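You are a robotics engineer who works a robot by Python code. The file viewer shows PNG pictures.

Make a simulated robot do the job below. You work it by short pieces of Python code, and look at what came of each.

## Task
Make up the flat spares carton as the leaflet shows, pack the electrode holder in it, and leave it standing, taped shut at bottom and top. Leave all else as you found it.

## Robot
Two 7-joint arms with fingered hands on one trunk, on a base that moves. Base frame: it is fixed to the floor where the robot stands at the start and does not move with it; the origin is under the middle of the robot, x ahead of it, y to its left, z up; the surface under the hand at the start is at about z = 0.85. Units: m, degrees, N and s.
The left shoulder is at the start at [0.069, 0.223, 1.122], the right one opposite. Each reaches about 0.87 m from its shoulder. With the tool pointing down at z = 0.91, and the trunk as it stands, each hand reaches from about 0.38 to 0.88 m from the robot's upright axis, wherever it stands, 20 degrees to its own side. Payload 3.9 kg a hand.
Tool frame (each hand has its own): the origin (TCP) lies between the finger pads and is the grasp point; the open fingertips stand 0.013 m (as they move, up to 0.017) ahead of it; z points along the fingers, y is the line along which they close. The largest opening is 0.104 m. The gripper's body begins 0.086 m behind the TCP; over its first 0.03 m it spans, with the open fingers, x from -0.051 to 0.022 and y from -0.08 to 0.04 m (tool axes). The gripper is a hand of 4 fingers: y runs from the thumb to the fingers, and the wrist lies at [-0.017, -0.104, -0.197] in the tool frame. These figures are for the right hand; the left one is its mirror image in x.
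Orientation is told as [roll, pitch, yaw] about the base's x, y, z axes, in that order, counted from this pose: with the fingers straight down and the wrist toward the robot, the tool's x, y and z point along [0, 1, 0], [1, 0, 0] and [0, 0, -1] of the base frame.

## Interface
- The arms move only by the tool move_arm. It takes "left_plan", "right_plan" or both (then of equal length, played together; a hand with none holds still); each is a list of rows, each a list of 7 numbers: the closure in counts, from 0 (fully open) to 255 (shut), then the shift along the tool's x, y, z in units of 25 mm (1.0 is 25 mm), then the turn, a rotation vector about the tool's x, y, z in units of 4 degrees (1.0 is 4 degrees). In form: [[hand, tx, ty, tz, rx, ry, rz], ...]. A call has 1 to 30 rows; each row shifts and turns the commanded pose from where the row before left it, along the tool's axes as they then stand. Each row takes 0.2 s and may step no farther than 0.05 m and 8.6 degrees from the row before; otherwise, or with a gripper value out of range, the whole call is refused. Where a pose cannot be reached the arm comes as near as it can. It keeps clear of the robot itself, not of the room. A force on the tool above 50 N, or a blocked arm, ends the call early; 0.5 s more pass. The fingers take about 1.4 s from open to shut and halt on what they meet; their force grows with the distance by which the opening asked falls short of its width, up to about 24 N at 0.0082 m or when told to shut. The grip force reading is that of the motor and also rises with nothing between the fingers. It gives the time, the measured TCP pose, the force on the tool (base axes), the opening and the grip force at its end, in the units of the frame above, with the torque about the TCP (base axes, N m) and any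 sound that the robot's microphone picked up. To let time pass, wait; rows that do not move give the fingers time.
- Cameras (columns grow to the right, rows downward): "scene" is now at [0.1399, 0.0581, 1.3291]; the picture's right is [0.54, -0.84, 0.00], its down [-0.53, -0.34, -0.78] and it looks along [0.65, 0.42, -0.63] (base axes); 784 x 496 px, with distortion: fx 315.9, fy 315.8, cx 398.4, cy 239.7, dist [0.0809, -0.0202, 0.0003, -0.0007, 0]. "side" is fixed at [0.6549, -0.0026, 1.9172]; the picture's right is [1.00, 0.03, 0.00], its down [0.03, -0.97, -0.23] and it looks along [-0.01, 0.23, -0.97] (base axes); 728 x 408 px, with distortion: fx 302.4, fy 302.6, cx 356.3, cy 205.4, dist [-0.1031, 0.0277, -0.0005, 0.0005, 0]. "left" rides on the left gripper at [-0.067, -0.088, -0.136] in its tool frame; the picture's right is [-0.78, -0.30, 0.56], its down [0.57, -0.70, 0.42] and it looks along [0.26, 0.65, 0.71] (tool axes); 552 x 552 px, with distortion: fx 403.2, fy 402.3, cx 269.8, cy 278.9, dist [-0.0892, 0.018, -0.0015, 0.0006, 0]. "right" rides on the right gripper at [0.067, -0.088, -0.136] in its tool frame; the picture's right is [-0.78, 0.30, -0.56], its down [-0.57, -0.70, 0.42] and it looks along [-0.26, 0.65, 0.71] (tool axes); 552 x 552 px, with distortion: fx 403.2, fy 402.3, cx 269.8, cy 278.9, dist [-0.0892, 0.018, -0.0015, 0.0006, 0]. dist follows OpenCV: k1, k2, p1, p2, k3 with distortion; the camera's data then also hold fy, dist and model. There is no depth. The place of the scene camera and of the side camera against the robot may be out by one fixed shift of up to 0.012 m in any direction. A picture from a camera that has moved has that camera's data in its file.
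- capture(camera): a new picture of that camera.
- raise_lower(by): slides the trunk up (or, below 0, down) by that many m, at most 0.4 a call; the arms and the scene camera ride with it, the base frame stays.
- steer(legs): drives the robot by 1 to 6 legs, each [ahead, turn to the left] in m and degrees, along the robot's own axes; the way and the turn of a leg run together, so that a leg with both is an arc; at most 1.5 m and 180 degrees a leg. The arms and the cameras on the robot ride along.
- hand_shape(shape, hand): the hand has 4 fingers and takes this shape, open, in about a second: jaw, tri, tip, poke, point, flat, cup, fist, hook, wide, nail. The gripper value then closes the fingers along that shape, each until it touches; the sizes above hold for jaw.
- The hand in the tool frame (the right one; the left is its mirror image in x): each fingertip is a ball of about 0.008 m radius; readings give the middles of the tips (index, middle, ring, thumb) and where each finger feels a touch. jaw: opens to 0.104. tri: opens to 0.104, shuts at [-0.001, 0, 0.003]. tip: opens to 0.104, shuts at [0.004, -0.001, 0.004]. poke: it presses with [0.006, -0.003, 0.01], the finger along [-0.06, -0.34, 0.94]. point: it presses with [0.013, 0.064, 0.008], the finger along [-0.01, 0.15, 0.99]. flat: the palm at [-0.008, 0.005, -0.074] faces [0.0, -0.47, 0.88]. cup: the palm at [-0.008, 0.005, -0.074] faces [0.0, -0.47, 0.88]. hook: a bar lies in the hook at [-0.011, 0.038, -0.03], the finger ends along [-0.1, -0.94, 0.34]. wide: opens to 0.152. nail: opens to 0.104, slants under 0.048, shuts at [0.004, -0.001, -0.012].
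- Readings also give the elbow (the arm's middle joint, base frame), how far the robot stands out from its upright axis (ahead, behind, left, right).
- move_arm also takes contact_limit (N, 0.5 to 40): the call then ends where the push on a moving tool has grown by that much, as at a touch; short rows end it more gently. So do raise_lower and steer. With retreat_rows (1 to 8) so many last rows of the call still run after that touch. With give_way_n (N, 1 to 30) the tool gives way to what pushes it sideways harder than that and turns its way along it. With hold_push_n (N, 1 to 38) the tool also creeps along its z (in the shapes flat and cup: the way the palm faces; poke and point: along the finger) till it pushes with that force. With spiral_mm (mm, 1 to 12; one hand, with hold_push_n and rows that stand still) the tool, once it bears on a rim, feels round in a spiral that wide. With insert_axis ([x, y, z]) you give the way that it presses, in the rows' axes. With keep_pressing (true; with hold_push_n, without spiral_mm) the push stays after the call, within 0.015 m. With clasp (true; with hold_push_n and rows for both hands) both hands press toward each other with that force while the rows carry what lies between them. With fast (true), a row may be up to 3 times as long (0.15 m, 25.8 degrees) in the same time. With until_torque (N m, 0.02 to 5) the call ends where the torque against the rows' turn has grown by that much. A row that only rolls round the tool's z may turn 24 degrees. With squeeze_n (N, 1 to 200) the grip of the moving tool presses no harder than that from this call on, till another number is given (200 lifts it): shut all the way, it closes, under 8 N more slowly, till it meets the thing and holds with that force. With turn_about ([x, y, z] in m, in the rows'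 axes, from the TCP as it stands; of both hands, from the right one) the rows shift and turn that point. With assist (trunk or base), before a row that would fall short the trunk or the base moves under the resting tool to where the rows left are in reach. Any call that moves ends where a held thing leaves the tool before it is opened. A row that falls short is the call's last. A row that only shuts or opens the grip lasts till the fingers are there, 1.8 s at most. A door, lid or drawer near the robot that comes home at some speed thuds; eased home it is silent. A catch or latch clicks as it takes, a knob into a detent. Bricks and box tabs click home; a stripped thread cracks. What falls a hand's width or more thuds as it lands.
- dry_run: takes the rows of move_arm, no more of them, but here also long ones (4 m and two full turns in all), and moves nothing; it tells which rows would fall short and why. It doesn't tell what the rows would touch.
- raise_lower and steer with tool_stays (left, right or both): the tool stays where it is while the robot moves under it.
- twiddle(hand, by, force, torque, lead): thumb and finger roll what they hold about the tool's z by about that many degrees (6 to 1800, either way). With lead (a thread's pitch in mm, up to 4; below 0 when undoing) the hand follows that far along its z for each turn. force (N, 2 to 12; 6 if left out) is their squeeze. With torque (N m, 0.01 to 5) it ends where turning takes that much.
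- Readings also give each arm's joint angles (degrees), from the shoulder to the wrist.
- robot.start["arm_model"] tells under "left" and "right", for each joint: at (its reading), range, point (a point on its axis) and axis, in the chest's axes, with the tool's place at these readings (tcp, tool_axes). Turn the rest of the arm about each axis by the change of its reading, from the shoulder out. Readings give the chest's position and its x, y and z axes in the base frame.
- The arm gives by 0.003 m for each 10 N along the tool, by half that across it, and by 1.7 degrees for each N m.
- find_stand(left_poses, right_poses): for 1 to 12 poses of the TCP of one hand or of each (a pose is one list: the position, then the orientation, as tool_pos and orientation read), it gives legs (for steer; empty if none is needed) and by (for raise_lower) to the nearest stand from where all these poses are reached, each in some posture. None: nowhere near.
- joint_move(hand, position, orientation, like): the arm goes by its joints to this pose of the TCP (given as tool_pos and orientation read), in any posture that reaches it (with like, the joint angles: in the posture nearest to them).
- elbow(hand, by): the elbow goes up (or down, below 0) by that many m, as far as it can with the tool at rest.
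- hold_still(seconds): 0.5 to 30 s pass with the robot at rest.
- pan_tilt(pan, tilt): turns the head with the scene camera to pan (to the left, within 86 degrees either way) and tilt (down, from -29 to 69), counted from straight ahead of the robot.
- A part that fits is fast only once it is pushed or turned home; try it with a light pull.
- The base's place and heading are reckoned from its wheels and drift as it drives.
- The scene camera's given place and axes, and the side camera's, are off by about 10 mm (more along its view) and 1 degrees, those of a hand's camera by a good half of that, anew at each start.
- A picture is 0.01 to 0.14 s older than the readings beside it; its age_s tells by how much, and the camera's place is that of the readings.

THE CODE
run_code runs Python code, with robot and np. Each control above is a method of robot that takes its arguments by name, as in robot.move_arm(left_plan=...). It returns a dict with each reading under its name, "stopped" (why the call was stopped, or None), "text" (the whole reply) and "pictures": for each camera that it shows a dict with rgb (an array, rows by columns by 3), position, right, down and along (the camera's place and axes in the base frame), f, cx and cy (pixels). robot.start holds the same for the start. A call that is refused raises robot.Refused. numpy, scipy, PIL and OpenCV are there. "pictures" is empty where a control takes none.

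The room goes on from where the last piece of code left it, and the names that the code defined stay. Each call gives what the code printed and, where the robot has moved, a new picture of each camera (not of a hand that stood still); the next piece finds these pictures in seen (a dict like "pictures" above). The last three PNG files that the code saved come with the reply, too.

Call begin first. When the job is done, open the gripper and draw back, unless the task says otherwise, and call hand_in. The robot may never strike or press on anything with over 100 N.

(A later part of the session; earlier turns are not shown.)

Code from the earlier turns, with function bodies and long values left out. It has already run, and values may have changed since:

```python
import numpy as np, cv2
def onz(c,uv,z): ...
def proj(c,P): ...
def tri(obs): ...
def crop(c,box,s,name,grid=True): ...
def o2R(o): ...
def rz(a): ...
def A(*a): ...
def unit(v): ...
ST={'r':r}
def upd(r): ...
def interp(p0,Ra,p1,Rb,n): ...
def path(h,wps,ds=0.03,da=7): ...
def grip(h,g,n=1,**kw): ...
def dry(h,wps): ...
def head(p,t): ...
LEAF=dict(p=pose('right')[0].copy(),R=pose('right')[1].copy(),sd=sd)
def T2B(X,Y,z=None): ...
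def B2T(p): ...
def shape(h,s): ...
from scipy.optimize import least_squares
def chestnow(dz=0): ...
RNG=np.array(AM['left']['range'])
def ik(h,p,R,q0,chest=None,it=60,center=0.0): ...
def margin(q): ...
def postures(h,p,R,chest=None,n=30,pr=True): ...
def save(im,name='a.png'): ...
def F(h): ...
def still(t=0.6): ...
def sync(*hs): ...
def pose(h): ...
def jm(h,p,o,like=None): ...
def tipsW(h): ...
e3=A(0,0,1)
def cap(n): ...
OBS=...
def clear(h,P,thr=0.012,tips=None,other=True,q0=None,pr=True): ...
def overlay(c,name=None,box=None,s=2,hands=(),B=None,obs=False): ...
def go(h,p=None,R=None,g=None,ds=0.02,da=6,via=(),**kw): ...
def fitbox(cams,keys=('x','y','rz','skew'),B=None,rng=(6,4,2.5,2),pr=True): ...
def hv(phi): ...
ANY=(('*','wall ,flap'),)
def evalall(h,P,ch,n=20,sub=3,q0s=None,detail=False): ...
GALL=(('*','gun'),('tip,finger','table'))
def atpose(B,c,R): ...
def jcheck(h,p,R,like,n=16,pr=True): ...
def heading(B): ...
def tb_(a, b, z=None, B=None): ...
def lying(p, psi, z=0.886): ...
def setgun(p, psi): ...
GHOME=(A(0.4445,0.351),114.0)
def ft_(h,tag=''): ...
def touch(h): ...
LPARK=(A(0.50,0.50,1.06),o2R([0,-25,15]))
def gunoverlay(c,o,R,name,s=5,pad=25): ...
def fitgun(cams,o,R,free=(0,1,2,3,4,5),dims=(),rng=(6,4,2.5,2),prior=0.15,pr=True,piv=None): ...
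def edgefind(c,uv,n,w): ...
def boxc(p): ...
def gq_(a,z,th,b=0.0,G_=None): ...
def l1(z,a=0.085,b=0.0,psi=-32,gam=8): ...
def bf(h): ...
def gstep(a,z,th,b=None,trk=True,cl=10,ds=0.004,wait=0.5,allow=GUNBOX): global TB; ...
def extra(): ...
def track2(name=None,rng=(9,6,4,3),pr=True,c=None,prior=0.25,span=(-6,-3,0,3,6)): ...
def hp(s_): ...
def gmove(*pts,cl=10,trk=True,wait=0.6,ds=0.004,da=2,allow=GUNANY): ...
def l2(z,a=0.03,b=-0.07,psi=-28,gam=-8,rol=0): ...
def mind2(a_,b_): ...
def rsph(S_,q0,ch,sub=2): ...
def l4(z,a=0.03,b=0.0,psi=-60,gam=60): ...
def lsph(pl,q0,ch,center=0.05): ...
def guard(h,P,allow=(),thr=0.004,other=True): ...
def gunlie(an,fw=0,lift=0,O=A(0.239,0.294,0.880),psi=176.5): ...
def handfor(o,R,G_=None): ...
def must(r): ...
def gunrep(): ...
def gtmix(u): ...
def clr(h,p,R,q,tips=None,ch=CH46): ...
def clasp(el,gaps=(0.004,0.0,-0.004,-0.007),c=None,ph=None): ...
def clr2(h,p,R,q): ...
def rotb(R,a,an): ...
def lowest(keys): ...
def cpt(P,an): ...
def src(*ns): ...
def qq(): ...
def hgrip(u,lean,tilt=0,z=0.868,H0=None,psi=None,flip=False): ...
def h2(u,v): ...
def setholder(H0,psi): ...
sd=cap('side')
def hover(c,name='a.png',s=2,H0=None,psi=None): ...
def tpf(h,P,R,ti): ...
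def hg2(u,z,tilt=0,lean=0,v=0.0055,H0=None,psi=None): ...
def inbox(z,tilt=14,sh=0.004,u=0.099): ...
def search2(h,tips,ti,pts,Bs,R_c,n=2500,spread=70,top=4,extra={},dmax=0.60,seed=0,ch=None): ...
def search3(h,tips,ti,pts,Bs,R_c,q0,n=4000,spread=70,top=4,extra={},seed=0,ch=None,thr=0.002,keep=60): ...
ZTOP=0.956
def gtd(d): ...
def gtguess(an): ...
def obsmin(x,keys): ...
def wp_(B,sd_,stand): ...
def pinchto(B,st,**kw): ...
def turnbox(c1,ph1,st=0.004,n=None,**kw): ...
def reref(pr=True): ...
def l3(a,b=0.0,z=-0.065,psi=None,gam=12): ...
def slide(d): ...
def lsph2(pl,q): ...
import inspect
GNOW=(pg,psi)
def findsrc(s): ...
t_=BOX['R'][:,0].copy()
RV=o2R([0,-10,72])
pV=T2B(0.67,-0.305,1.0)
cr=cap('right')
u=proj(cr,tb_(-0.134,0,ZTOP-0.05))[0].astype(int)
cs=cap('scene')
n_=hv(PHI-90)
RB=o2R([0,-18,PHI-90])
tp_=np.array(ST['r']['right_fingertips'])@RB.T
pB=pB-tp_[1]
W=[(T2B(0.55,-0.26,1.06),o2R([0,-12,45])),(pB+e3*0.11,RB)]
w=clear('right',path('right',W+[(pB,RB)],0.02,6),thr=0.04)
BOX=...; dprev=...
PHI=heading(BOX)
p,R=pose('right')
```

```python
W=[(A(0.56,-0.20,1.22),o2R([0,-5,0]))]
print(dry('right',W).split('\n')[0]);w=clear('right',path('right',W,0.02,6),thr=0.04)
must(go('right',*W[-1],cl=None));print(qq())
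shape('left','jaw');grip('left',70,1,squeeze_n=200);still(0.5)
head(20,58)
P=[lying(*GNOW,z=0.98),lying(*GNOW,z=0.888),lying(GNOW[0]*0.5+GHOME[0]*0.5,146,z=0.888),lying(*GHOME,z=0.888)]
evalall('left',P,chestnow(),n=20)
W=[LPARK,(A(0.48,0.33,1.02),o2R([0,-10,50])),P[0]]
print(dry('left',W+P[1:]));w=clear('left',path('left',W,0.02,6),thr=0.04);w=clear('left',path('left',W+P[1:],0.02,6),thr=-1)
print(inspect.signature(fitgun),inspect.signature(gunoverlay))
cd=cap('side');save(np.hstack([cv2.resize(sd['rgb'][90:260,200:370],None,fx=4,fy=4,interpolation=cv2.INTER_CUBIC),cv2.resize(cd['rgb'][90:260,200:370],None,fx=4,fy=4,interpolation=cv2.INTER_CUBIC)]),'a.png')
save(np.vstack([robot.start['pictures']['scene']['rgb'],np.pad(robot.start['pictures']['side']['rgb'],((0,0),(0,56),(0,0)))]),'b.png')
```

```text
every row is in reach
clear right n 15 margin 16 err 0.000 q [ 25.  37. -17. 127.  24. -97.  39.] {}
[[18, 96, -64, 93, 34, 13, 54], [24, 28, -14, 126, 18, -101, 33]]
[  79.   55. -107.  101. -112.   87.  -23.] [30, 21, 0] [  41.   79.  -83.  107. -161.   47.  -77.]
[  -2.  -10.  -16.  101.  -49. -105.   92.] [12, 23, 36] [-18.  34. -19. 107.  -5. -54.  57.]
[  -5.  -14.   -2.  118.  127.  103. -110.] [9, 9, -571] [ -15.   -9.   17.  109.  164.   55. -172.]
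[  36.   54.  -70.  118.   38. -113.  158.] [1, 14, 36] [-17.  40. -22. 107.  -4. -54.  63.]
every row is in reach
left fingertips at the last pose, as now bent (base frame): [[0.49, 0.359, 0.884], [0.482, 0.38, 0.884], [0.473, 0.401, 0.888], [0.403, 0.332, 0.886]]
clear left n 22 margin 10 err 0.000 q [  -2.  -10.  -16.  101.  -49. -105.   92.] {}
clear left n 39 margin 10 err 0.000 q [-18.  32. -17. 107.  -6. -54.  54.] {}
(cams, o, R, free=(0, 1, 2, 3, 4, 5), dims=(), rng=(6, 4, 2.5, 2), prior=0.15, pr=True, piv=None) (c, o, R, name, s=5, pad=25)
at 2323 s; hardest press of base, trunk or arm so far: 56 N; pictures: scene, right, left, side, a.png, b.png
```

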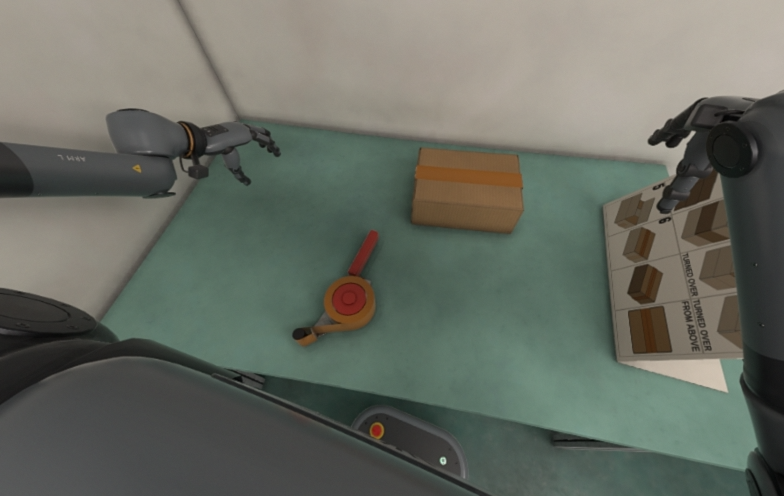

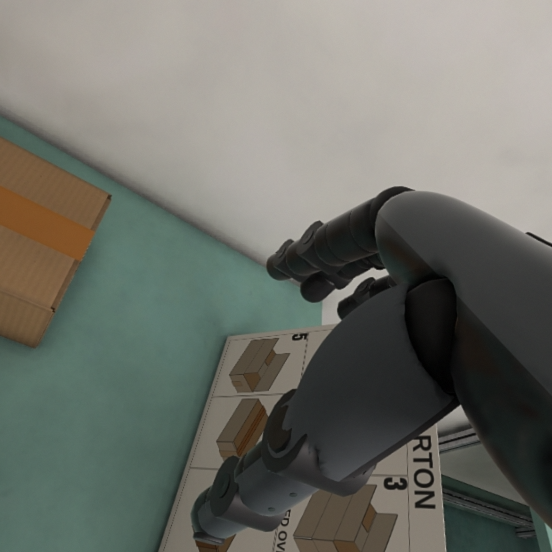

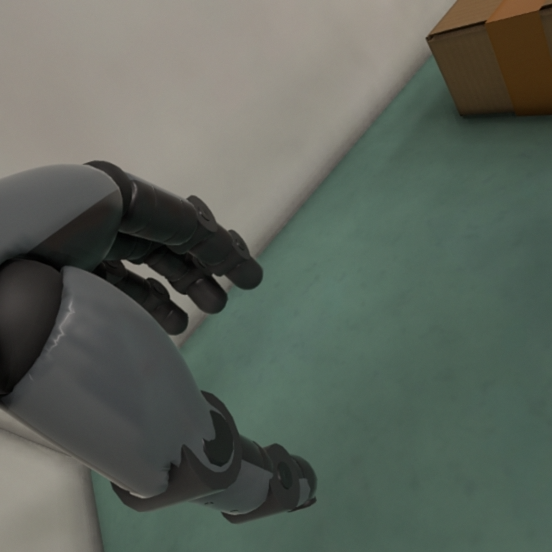

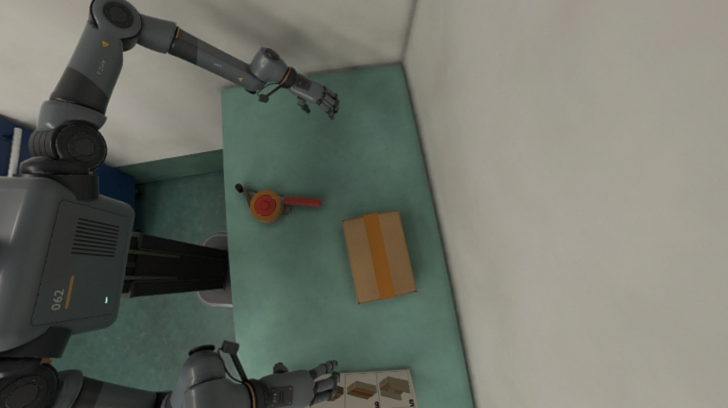

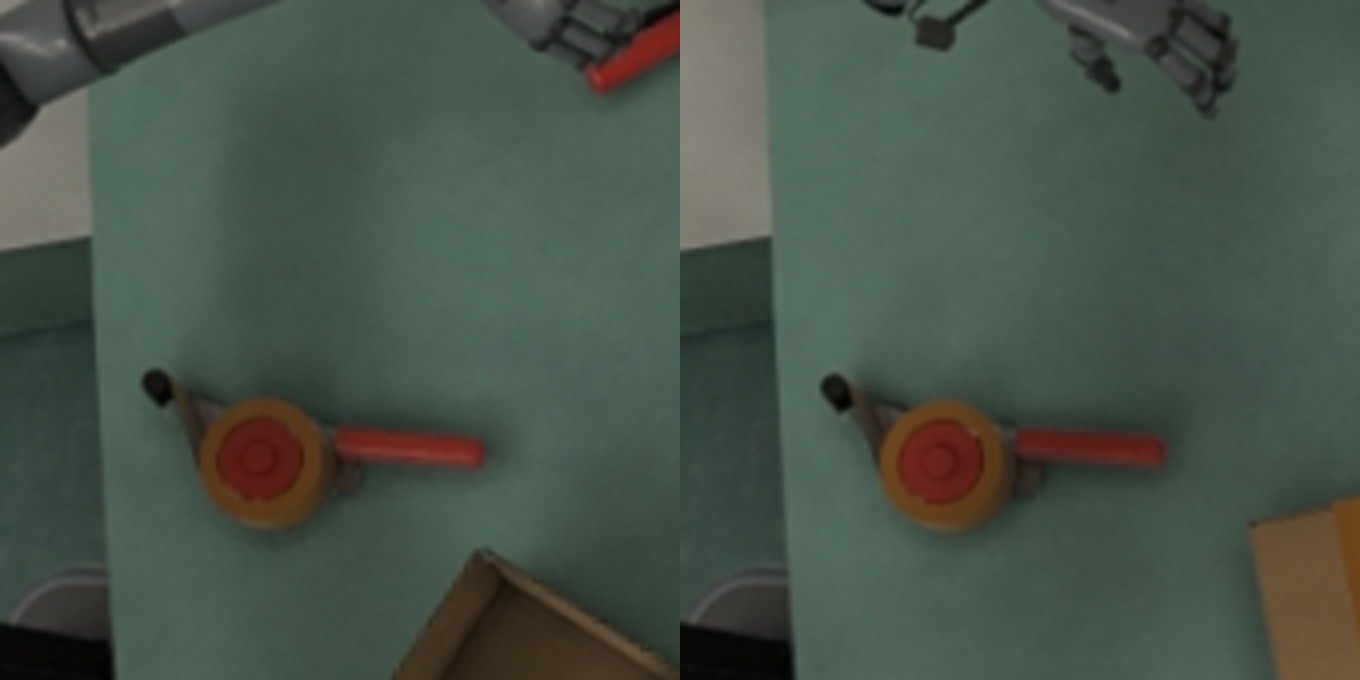

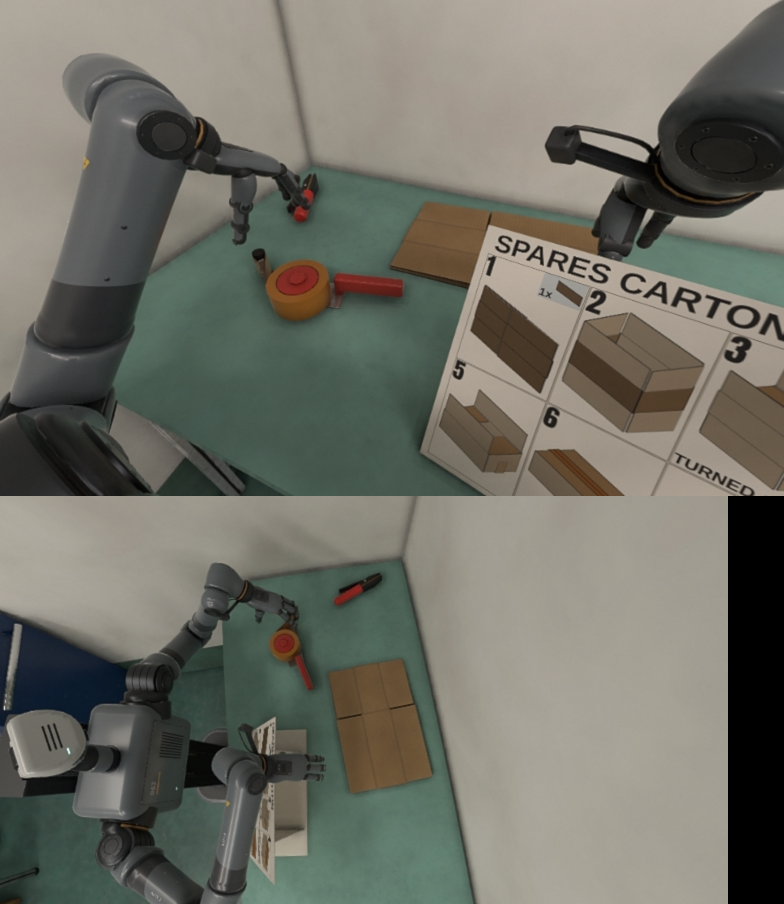

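```python
def gp_(u,z,rev=0,pit=0):
    p=GNOW[0]+(GHOME[0]-GNOW[0])*u;psi=GNOW[1]+(GHOME[1]-GNOW[1])*u
    return A(p[0],p[1],z),o2R([0,pit,psi-90-180*rev])
def scan(h,P,ch,n=16):
    for q0 in [o[0] for o in postures(h,*P[0],chest=ch,n=n,pr=False)[:5]]:
        q=q0;mm=99;ee=0;tr=99
        for a_,b_ in zip(P[:-1],P[1:]):
            for p,R in interp(*a_,*b_,3):
                q,e,pts=ik(h,p,R,q,ch,it=24,center=0.1);mm=min(mm,margin(q));ee=max(ee,e)
                if q[0]<30: tr=min(tr,q[1])
        if ee<2e-3: print('   ',np.round(q0).astype(int).tolist(),'m%d tr%d'%(mm,tr),np.round(q).astype(int).tolist())
for h,rev,pit in (('left',0,0),('left',0,12),('left',1,0),('right',0,0)):
    print(h,rev,pit);scan(h,[gp_(0,0.98,rev,pit),gp_(0,0.888,rev,pit),gp_(.5,0.888,rev,pit),gp_(1,0.888,rev,pit),gp_(1,0.97,rev,pit)],chestnow())
print(RNG.tolist())
```

```text
left 0 0
    [79, 55, -107, 101, -112, 87, -23] m1 tr99 [51, 91, -86, 118, -151, 48, -82]
    [-2, -10, -16, 101, -49, -105, 92] m13 tr-9 [-19, 37, -13, 121, 1, -66, 52]
left 0 12
    [68, 65, -93, 105, -115, 82, -31] m27 tr99 [54, 90, -87, 109, -126, 44, -103]
    [43, 65, -76, 123, 49, -95, 160] m14 tr51 [13, 85, -53, 123, 31, -54, 88]
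    [-2, -8, -12, 106, -35, -107, 89] m11 tr-7 [-12, 37, -10, 118, 16, -78, 46]
    [10, 37, -38, 117, 17, -115, 131] m4 tr29 [-5, 70, -30, 121, 29, -64, 73]
left 1 0
    [22, 69, -47, 90, -68, 59, 90] m25 tr57 [52, 66, -82, 65, -67, 90, 27]
    [11, 62, -28, 111, 92, -68, -65] m21 tr53 [44, 67, -63, 87, 106, -94, -131]
    [97, -17, 147, 110, 112, 93, 4] m1 tr99 [82, -10, 124, 87, 80, 96, -40]
right 0 0
[[-66.0, 170.0], [-23.0, 147.0], [-147.0, 147.0], [2.0, 144.0], [-164.0, 164.0], [-115.0, 115.0], [-172.0, 172.0]]
at 2323 s; hardest press of base, trunk or arm so far: 56 N; pictures: none, as the robot has not moved
```

```python
PIT=8
scan('left',[gp_(0,1.04,0,PIT),gp_(0,0.888,0,PIT),gp_(.5,0.888,0,PIT),gp_(1,0.888,0,PIT),gp_(1,0.97,0,PIT)],chestnow())
T1=(A(0.50,0.36,1.08),o2R([0,5,50]))
po=postures('left',*T1)
like=[60,75,-90,105,-125,65,-60]
q1,dm=jcheck('left',*T1,like)
assert dm>0.04
must(jm('left',*T1,like=q1));still(0.5);print(qq())
W=[gp_(0,1.0,0,PIT),gp_(0,0.96,0,PIT)]
print(dry('left',W).split('\n')[0]);w=clear('left',path('left',W,0.02,6),thr=0.04)
must(go('left',*W[-1],via=W[:-1],cl=None));still(0.5);print(qq(),np.round(tipsW('left'),3).tolist())
overlay(cap('left'),'a.png',s=2,obs=True)
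```

```text
[79, 68, -98, 110, -109, 87, -30] m18 tr99 [53, 91, -86, 112, -134, 44, -96]
    [50, 68, -75, 129, 57, -103, 162] m10 tr54 [11, 86, -55, 124, 23, -53, 93]
    [2, -14, -10, 110, -46, -112, 81] m8 tr-11 [-14, 36, -11, 120, 11, -75, 47]
   [  47.   90.  -60.  111. -124.   73.  -87.] m33 elbow [0.18 0.5  1.41]
   [ 18.  80. -39. 126.  38. -84. 103.] m18 elbow [0.14 0.5  1.33]
   [  8.   2.   5. 114. -21. -99.  39.] m16 elbow [0.14 0.24 1.11]
   [-58. 141.  25. 122.  57. -49. 129.] m6 elbow [0.21 0.42 1.53]
   [ -58.  144.   31.  102. -101.   46.  -76.] m3 elbow [0.22 0.41 1.54]
   [   9.   -1.   26.  122.  162.   99. -162.] m2 elbow [0.14 0.23 1.11]
jcheck left q1 [  69.   91.  -85.  111. -121.   68.  -83.] m33 e0.0000 {}
[[64, 91, -79, 111, -122, 69, -84], [24, 29, -14, 126, 19, -100, 33]]
every row is in reach
clear left n 10 margin 26 err 0.000 q [  66.   61.  -94.  102. -118.   84.  -29.] {('tip', 'gun roll'): (0.037, 9)}
[[58, 61, -83, 102, -123, 89, -32], [24, 29, -14, 126, 19, -100, 33]] [[0.454, 0.282, 0.951], [0.432, 0.283, 0.951], [0.409, 0.284, 0.955], [0.44, 0.192, 0.964]]
at 2332 s; hardest press of base, trunk or arm so far: 56 N; pictures: scene, left, side, a.png
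```

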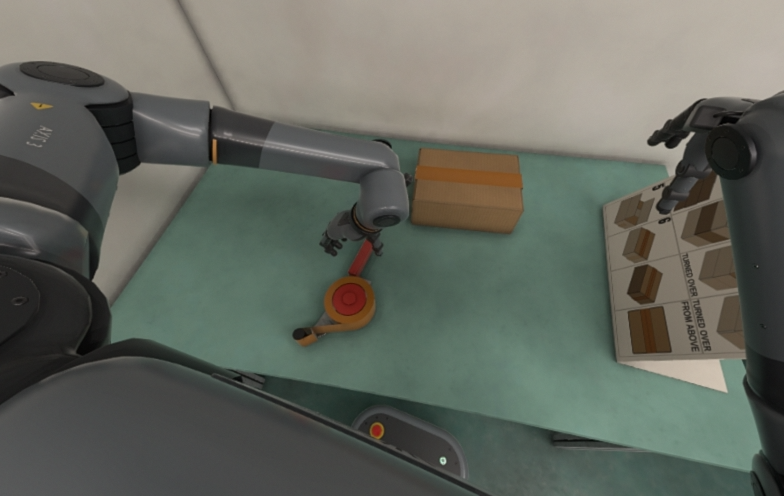

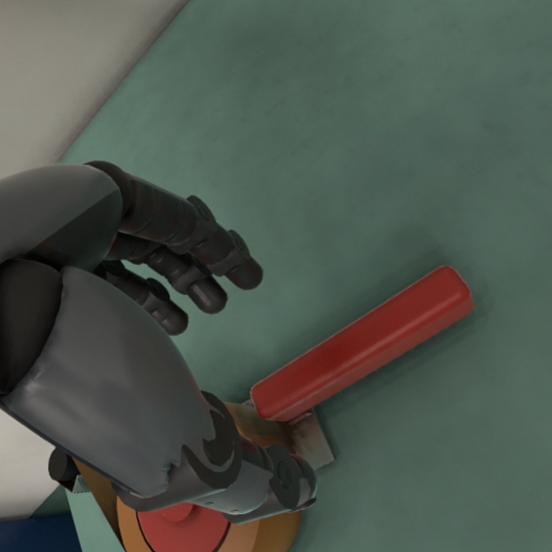

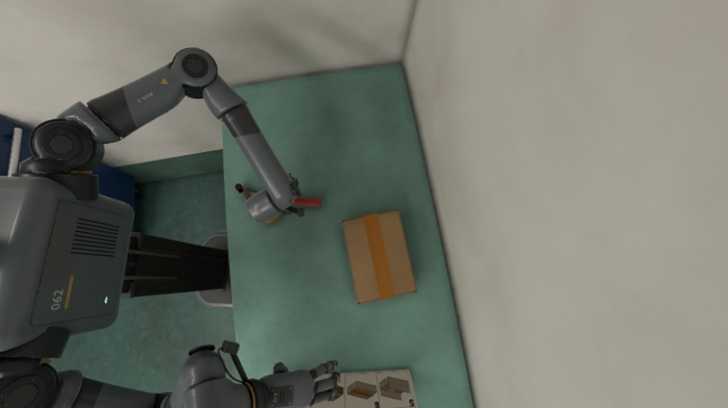

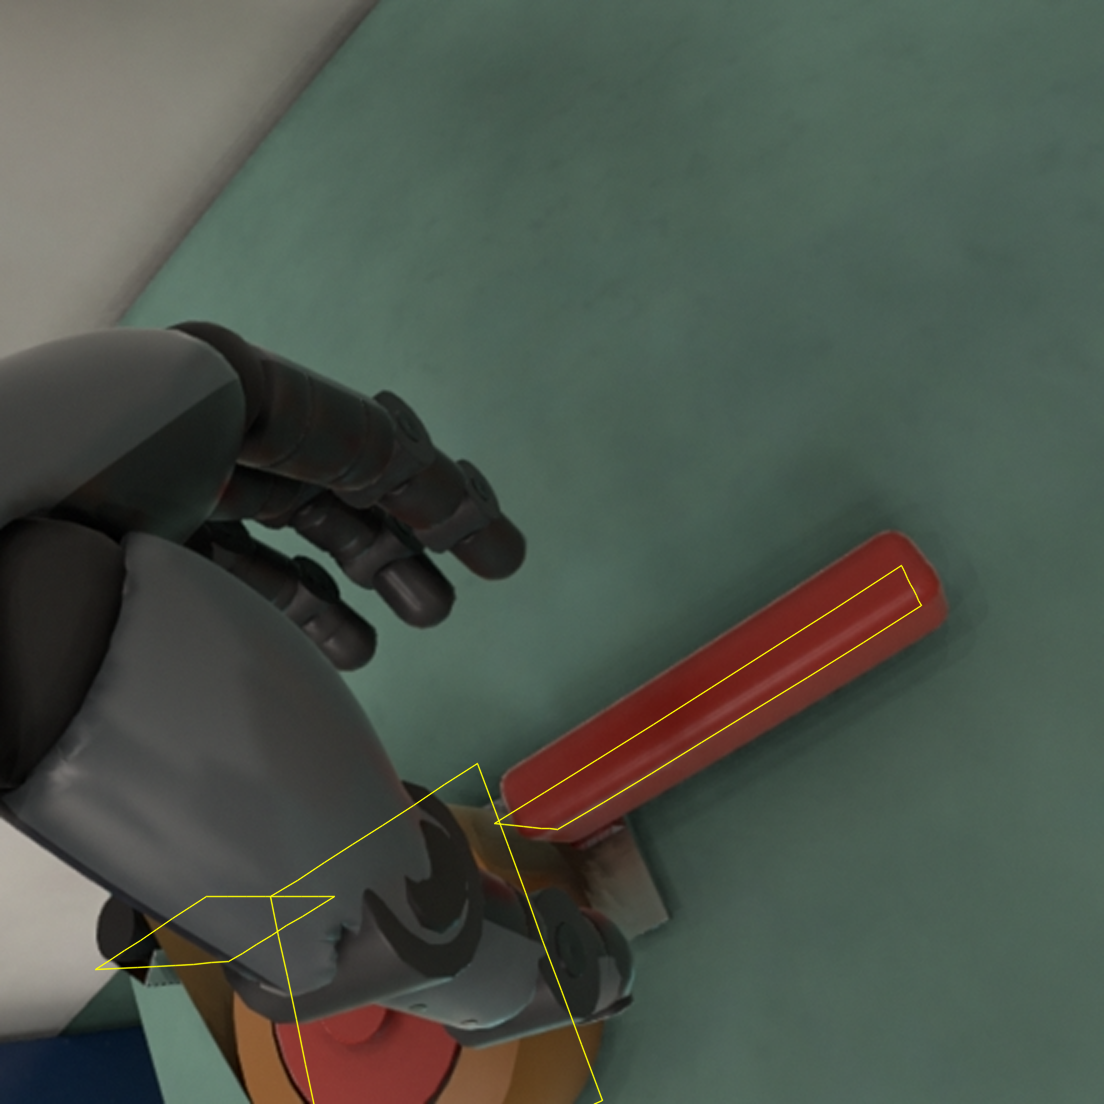

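```python
cl_=cap('left');hp_=onz(cl_,[[259,399],[456,277]],0.906);print(np.round(hp_,4).tolist())
d_=hp_[0]-hp_[1];psi=np.degrees(np.arctan2(d_[1],d_[0]))%360;pg=(hp_[0]-unit(d_)*0.040)[:2];print(pg,psi,GNOW)
assert np.linalg.norm(pg-GNOW[0])<0.012 and abs(psi-GNOW[1])<4
GNOW=(pg,psi);setgun(*GNOW)
must(go('left',*gp_(0,0.93,0,PIT),allow=GALL,cl=4,ds=0.008))
must(go('left',*gp_(0,0.888,0,PIT),allow=GALL,cl=4,ds=0.006));still(0.5);print(np.round(F('left'),1),touch('left'))
grip('left',150);grip('left',255,1,squeeze_n=200);still(0.6);ft_('left');print(ST['r']['left_fingertips'],touch('left'),qq())
```

```text
[[0.4124, 0.2406, 0.906], [0.5302, 0.2344, 0.906]]
[0.4523 0.2385] 176.96159172993185 (array([0.4416, 0.2374]), np.float64(177.78578046325086))
[ 0.2 -0.2  0.1] []
 l Ftool [-0.8 -0.6  0.2] Ttool [-0.08 -0.04  0.08] gap 0.0223 gf 24.0  []
[[-0.0097, 0.0219, 0.004], [0.0114, 0.0226, 0.0032], [0.0309, 0.0229, 0.0002], [0.0002, -0.0114, 0.001]] ['left_touch: [[-0.0089, 0.0174, 0.0041], [0.0106, 0.0163, 0.0039], [0.03, 0.0174, 0.0011], [-0.0004, -0.0051, 0.0012]]'] [[54, 53, -86, 90, -128, 83, -34], [24, 29, -14, 126, 19, -100, 33]]
at 2344 s; hardest press of base, trunk or arm so far: 56 N; pictures: scene, left, side
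```

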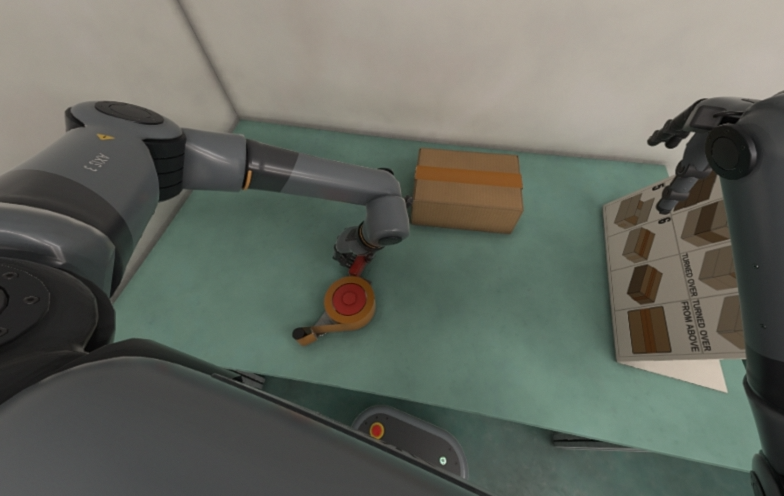

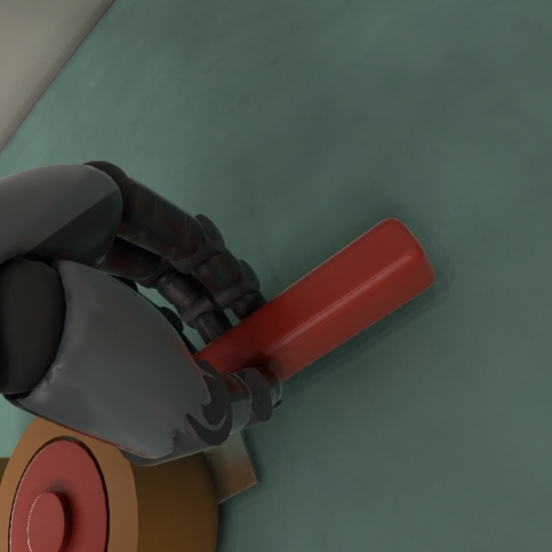

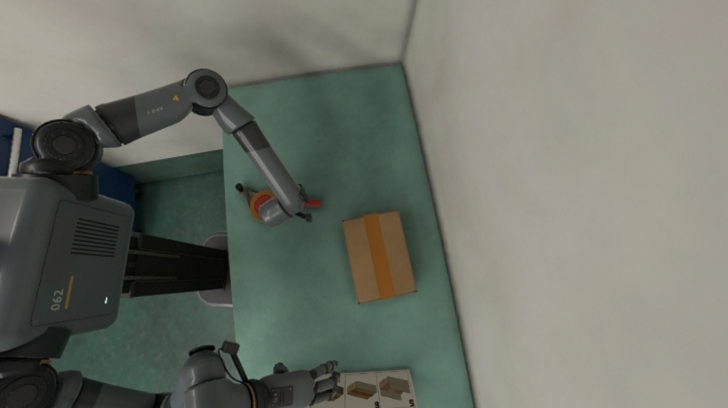

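```python
for k in [k for k in OBS if k.startswith('gun')]: del OBS[k]
for u in (0.33,0.66,1.0):
    must(go('left',*gp_(u,0.8885,0,PIT),allow=GALL,cl=10,ds=0.008,da=3));still(0.5);ft_('left',u)
print(qq(),touch('left'))
S0=robot.start['pictures']['side']['rgb']
def cmp_side(box,s=6,name='a.png'):
    cd=cap('side');x0,y0,x1,y1=box;a=cv2.resize(S0[y0:y1,x0:x1],None,fx=s,fy=s,interpolation=cv2.INTER_CUBIC);b=cv2.resize(cd['rgb'][y0:y1,x0:x1],None,fx=s,fy=s,interpolation=cv2.INTER_CUBIC)
    out=[]
    for im in (a,b):
        im=im.copy()
        for x in range((x0//10+1)*10,x1,10): cv2.line(im,(int((x-x0+.5)*s),0),(int((x-x0+.5)*s),8),(255,255,0),1);cv2.putText(im,str(x),(int((x-x0)*s)-10,22),0,0.4,(255,255,0),1)
        for y in range((y0//10+1)*10,y1,10): cv2.line(im,(0,int((y-y0+.5)*s)),(8,int((y-y0+.5)*s)),(255,255,0),1);cv2.putText(im,str(y),(10,int((y-y0+.5)*s)+4),0,0.4,(255,255,0),1)
        out.append(im)
    save(np.hstack(out),name);return cd
cd=cmp_side((245,110,335,205),7)
```

```text
0.33 l Ftool [-0.4 -1.   0.2] Ttool [-0.12  0.06 -0.2 ] gap 0.0218 gf 24.2  []
0.66 l Ftool [-0.2 -1.  -0.3] Ttool [-0.06  0.   -0.2 ] gap 0.0219 gf 23.9  []
1.0 l Ftool [-0.8 -1.6  0.1] Ttool [-0.07 -0.02 -0.22] gap 0.0215 gf 23.7  []
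[[56, 78, -99, 102, -146, 40, -82], [24, 29, -14, 126, 19, -100, 33]] ['left_touch: [[-0.011, 0.0182, 0.004], [0.0096, 0.0153, 0.0036], [0.0301, 0.0108, 0.0001], [0.0007, -0.0057, 0.0008]]']
at 2353 s; hardest press of base, trunk or arm so far: 56 N; pictures: scene, left, side, a.png
```

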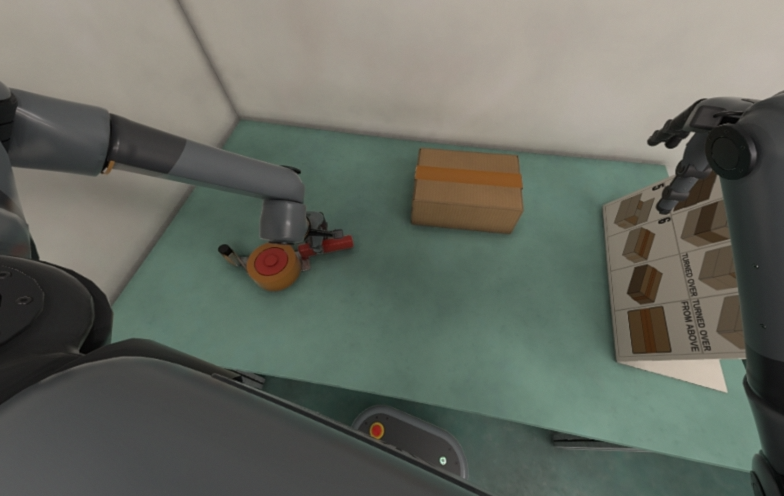

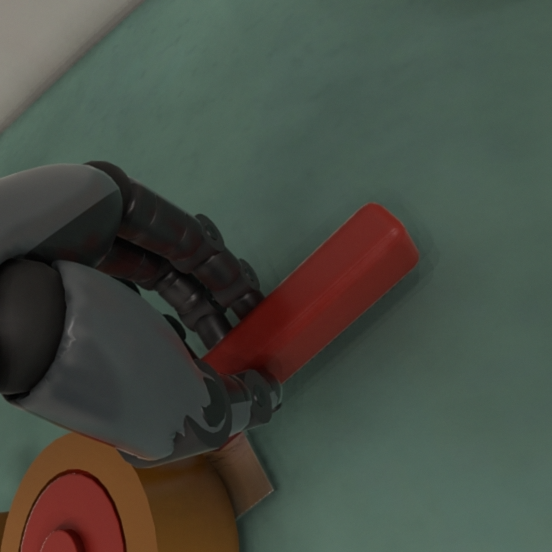

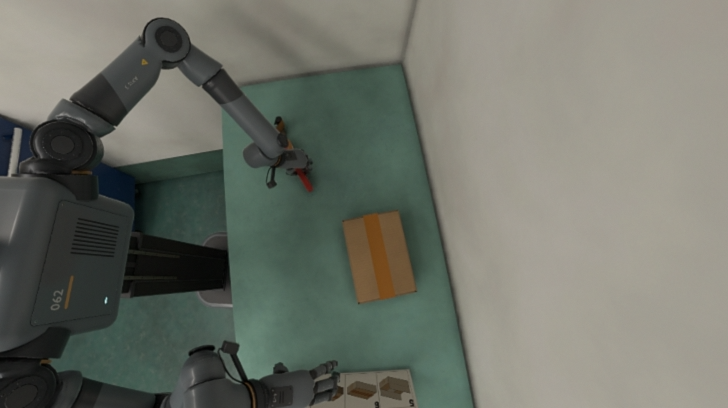

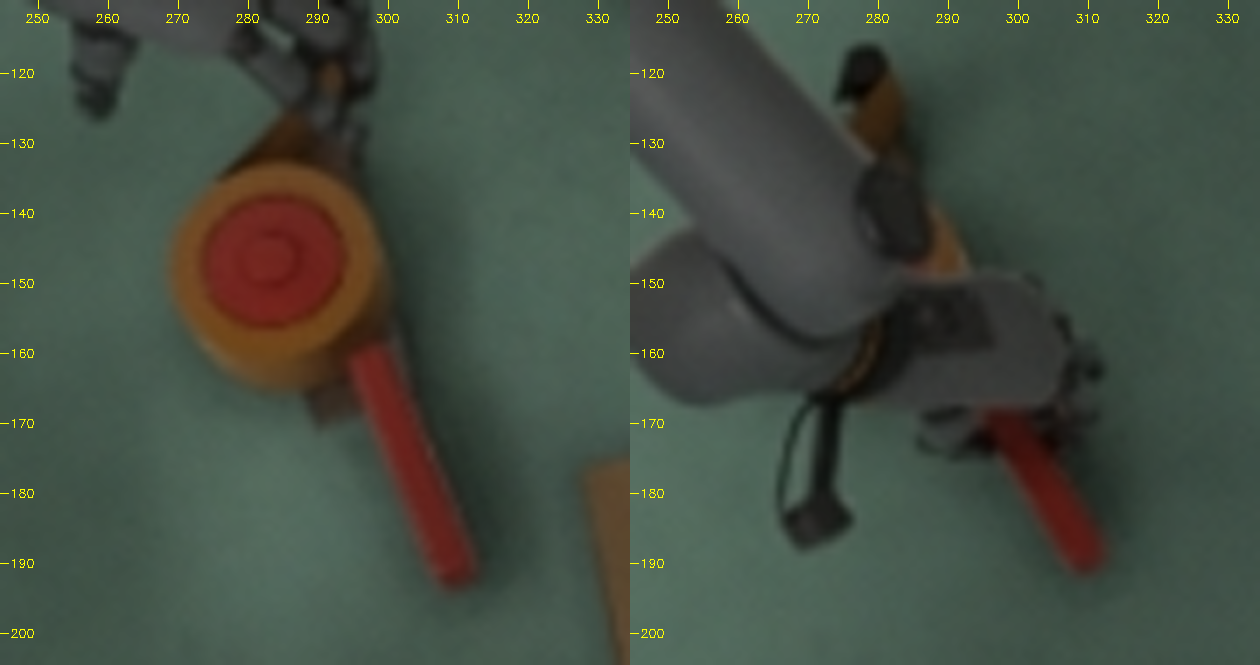

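```python
p,R=pose('left');pv=p-hv(121)*0.085;Q=rz(-8.5)
p1=pv+Q@(p-pv)-hv(114)*0.006
must(go('left',p1,Q@R,allow=GALL,cl=10,ds=0.005,da=2));still(0.5);ft_('left')
must(go('left',p1,rz(5)@Q@R,allow=GALL,cl=10,ds=0.005,da=2));still(0.5);ft_('left');print(qq())
for g in (200,150,80): grip('left',g)
still(0.5);setgun(*GHOME);p,R=pose('left')
must(go('left',p+e3*0.08,R,allow=GALL,cl=5,ds=0.01))
W=[(A(0.55,0.40,1.08),o2R([0,15,25])),(A(0.62,0.46,1.15),o2R([0,20,20]))]
print(dry('left',W).split('\n')[0]);w=clear('left',path('left',W,0.02,6),thr=0.04)
must(go('left',*W[-1],via=W[:-1],cl=None));still(0.5);print(qq())
cd=cmp_side((245,110,335,205),7)
```

```text
l Ftool [ 0.1 -2.1 -0. ] Ttool [-0.07 -0.03 -0.22] gap 0.0209 gf 24.0  []
 l Ftool [-0.4  1.5  0. ] Ttool [-0.07  0.03  0.02] gap 0.0209 gf 24.1  []
[[60, 77, -103, 99, -144, 36, -86], [24, 29, -14, 126, 19, -101, 33]]
every row is in reach
clear left n 14 margin 7 err 0.000 q [  70.   78.  -79.   59.  -82.   65. -165.] {}
[[77, 79, -92, 60, -76, 61, -165], [24, 29, -14, 126, 19, -100, 33]]
at 2371 s; hardest press of base, trunk or arm so far: 56 N; pictures: scene, left, side, a.png
```

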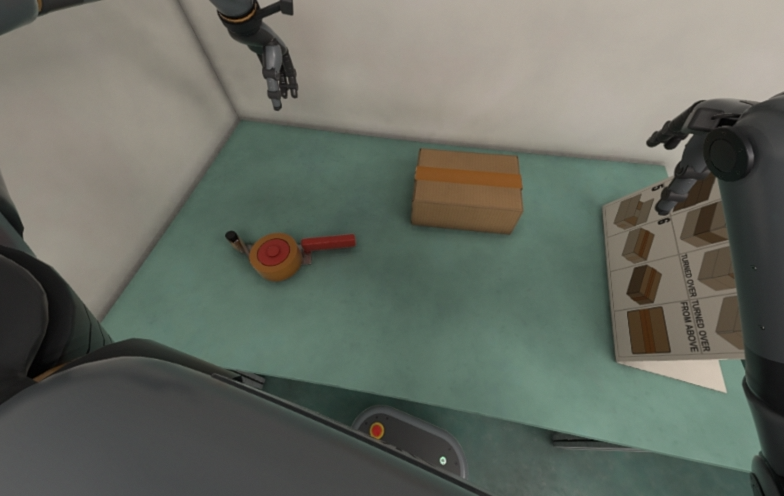

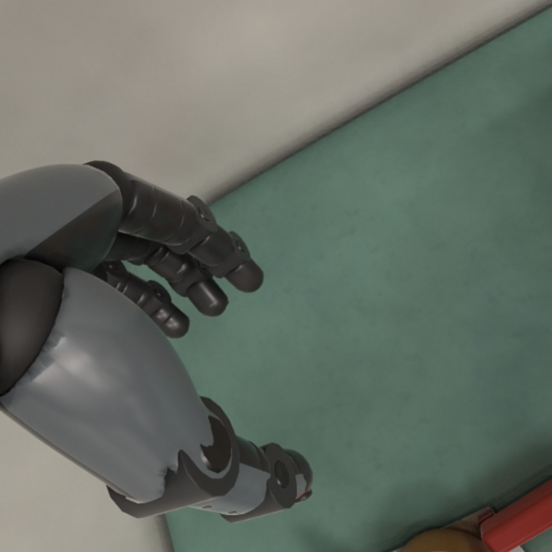

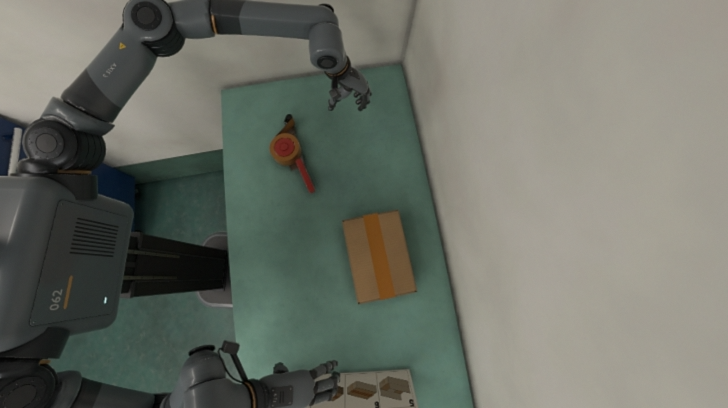

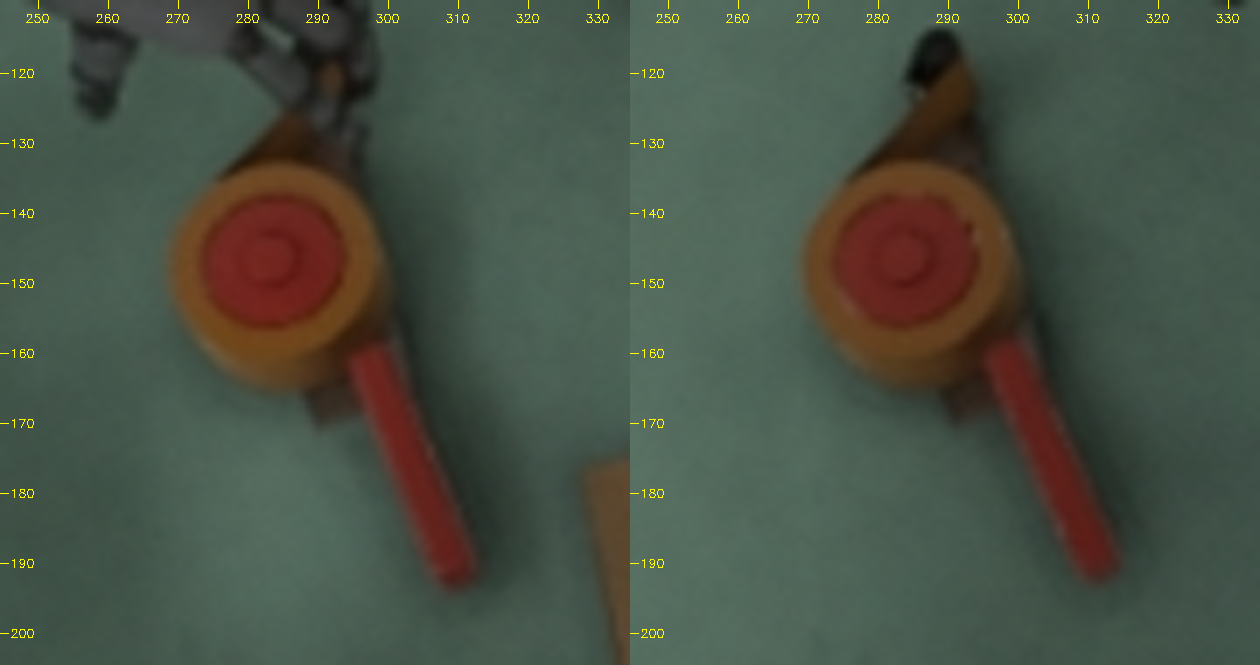

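```python
W=[(A(0.55,0.42,1.15),o2R([0,10,30]))]
must(go('left',*W[-1],cl=None));
W=[(A(0.56,-0.05,1.22),o2R([0,-25,10]))]
w=clear('right',path('right',W,0.02,6),thr=0.04);must(go('right',*W[-1],cl=None));print(qq())
r=upd(robot.elbow(hand='right',by=-0.15));still(0.5);sync();print(qq(),ST['r']['right_elbow'])
head(-45,40);cs=cap('scene');save(cv2.resize(cs['rgb'],None,fx=2,fy=2,interpolation=cv2.INTER_CUBIC),'a.png')
```

```text
clear right n 8 margin 15 err 0.000 q [ 24.  27. -39. 127.  -5. -79.  46.] {}
[[83, 97, -96, 94, -96, 54, -129], [23, 24, -37, 127, -6, -80, 42]]
[[83, 97, -96, 94, -96, 54, -129], [13, -3, -28, 124, -18, -79, 18]] [0.1626, -0.1922, 1.1163]
at 2380 s; hardest press of base, trunk or arm so far: 56 N; pictures: scene, right, left, side, a.png
```

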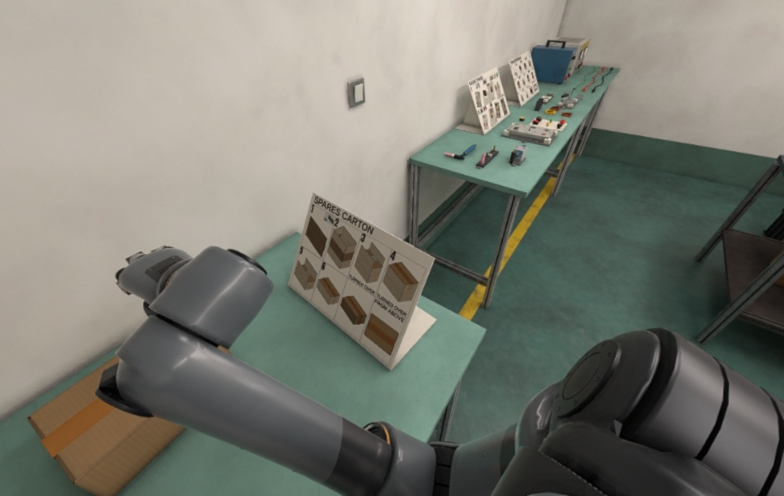

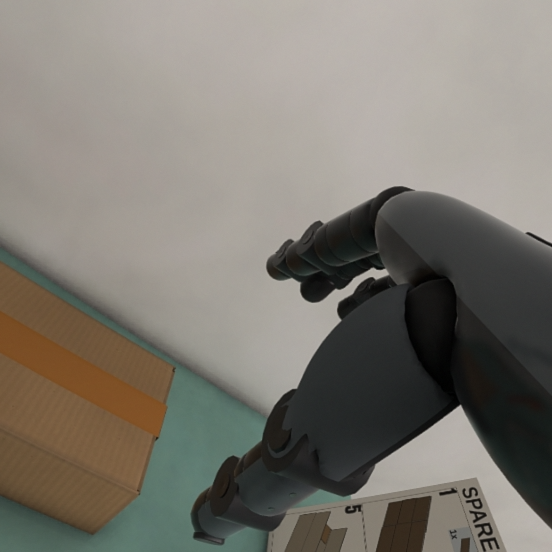

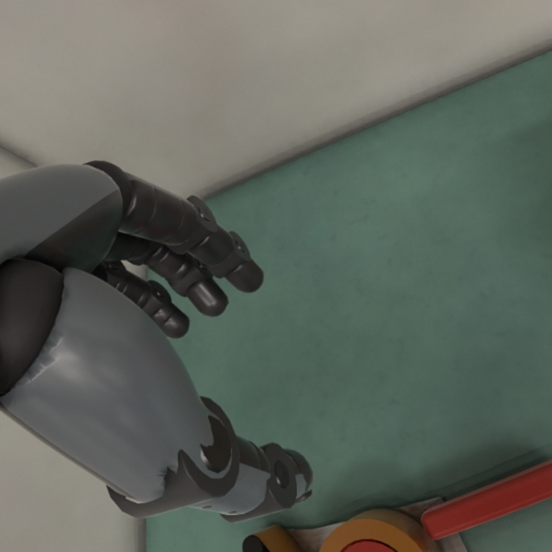

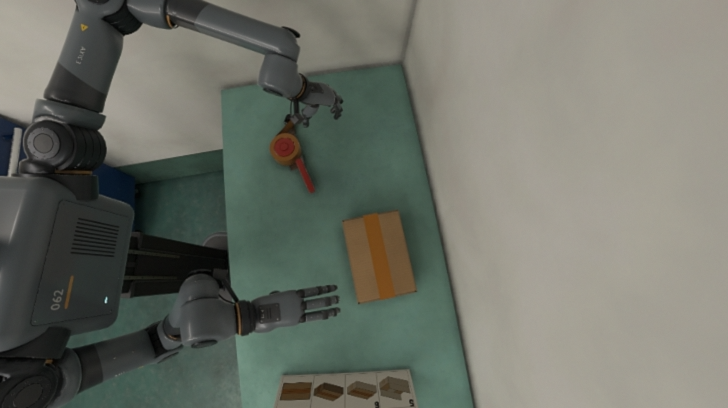

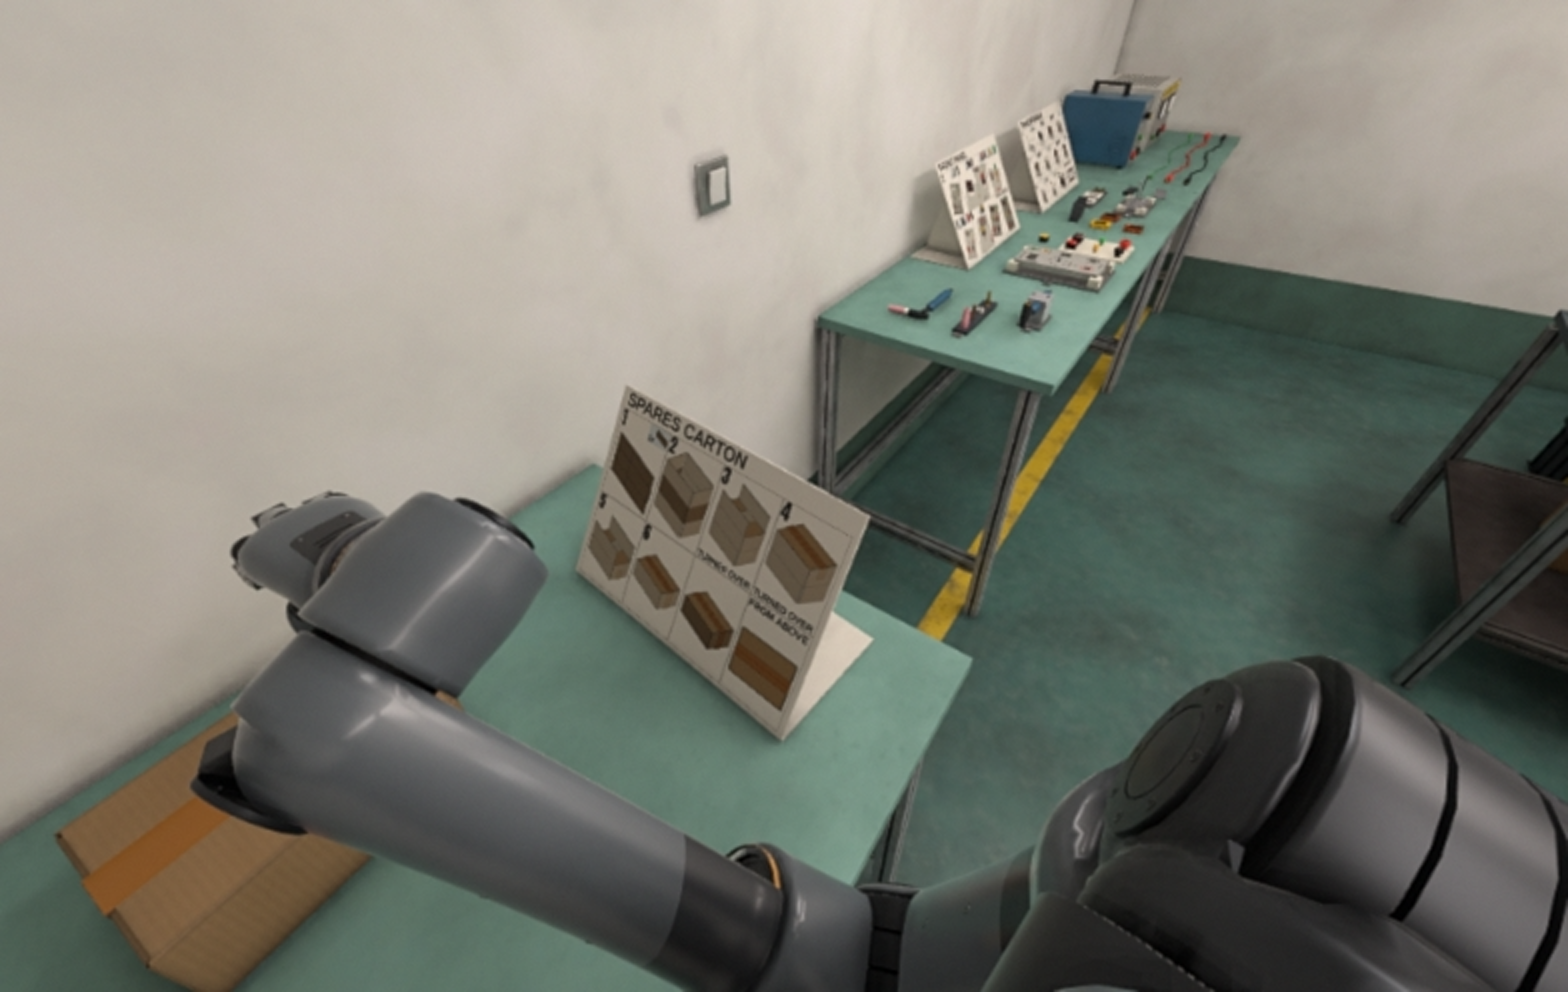

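```python
cr=cap('right');cd=cap('side')
r=upd(robot.elbow(hand='right',by=0.15));still(0.5);sync();print(qq(),r['stopped'])
px=lambda u,v:(u/2-0.25,v/2-0.25)
TL,TR,BL,BR=px(627,386),px(868,515),px(576,569),px(781,741)
print(np.round(onz(cs,[TL,TR],1.118),4).tolist(),np.round(onz(cs,[BL,BR],0.852),4).tolist())
print(tri([(cs,TL),(cr,(477,478))]))
def leafpts(x,y,ps,w=0.43,dep=0.148,h=0.268):
    f=hv(ps);l=hv(ps+90);c=A(x,y,0.85)   # c: middle of the bottom front edge, f: toward the back
    return np.array([c+l*w/2+f*dep+e3*h,c-l*w/2+f*dep+e3*h,c+l*w/2+e3*0.002,c-l*w/2+e3*0.002])
def rs(x):
    P=leafpts(*x);return np.r_[(proj(cs,P)-np.array([TL,TR,BL,BR])).ravel(),(proj(cd,P[2:])-np.array([[409,368.5],[282,374.5]])).ravel(),(proj(cr,P[:1])-np.array([[477,478]])).ravel()*0.5,(x[3:]-A(0.43,0.148,0.268))*200]
s_=least_squares(rs,A(0.63,-0.32,-85,0.43,0.148,0.268));LP=s_.x;print(np.round(LP,4),np.round(s_.fun,1));print(np.round(leafpts(*LP),4))
S0c=robot.start['pictures']
print('orig bottom mid',(A(0.283,0.123)+A(0.309,-0.307))/2,'heading 3.4; TCP in leaflet frame',np.round((LEAF['p']-A(0.296,-0.092,0.85))@rz(3.4),4),'top mid',np.round((A(0.4448,-0.0753,1.118)-A(0.296,-0.092,0.85))@rz(3.4),4))
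print('release TCP in the leaflet frame now',np.round((LEAF['p2']-A(LP[0],LP[1],0.85))@rz(LP[2]),4))
```

```text
[[83, 97, -96, 94, -96, 54, -129], [40, 50, -53, 131, 6, -76, 69]] None
[[0.841, -0.4497, 1.118], [0.4314, -0.4858, 1.118]] [[0.8423, -0.3062, 0.852], [0.4197, -0.3378, 0.852]]
(array([ 0.8512, -0.4541,  1.1129]), [array([-0.4, -0.4]), array([-0.3,  1.1])])
[  0.6319  -0.3211 -85.6123   0.4225   0.1512   0.2634] [-0.5 -1.1  0.   0.7 -0.4  0.2 -0.6 -0.3  0.1  0.4 -1.4  0.6  0.1 -0.  -1.5  0.6 -0.9]
[[ 0.8541 -0.4558  1.1134]
 [ 0.4329 -0.4881  1.1134]
 [ 0.8425 -0.305   0.852 ]
 [ 0.4213 -0.3373  0.852 ]]
orig bottom mid [ 0.296 -0.092] heading 3.4; TCP in leaflet frame [0.142  0.0146 0.2452] top mid [0.1495 0.0078 0.268 ]
release TCP in the leaflet frame now [0.1166 0.0096 0.2529]
at 2385 s; hardest press of base, trunk or arm so far: 56 N; pictures: scene, side
```

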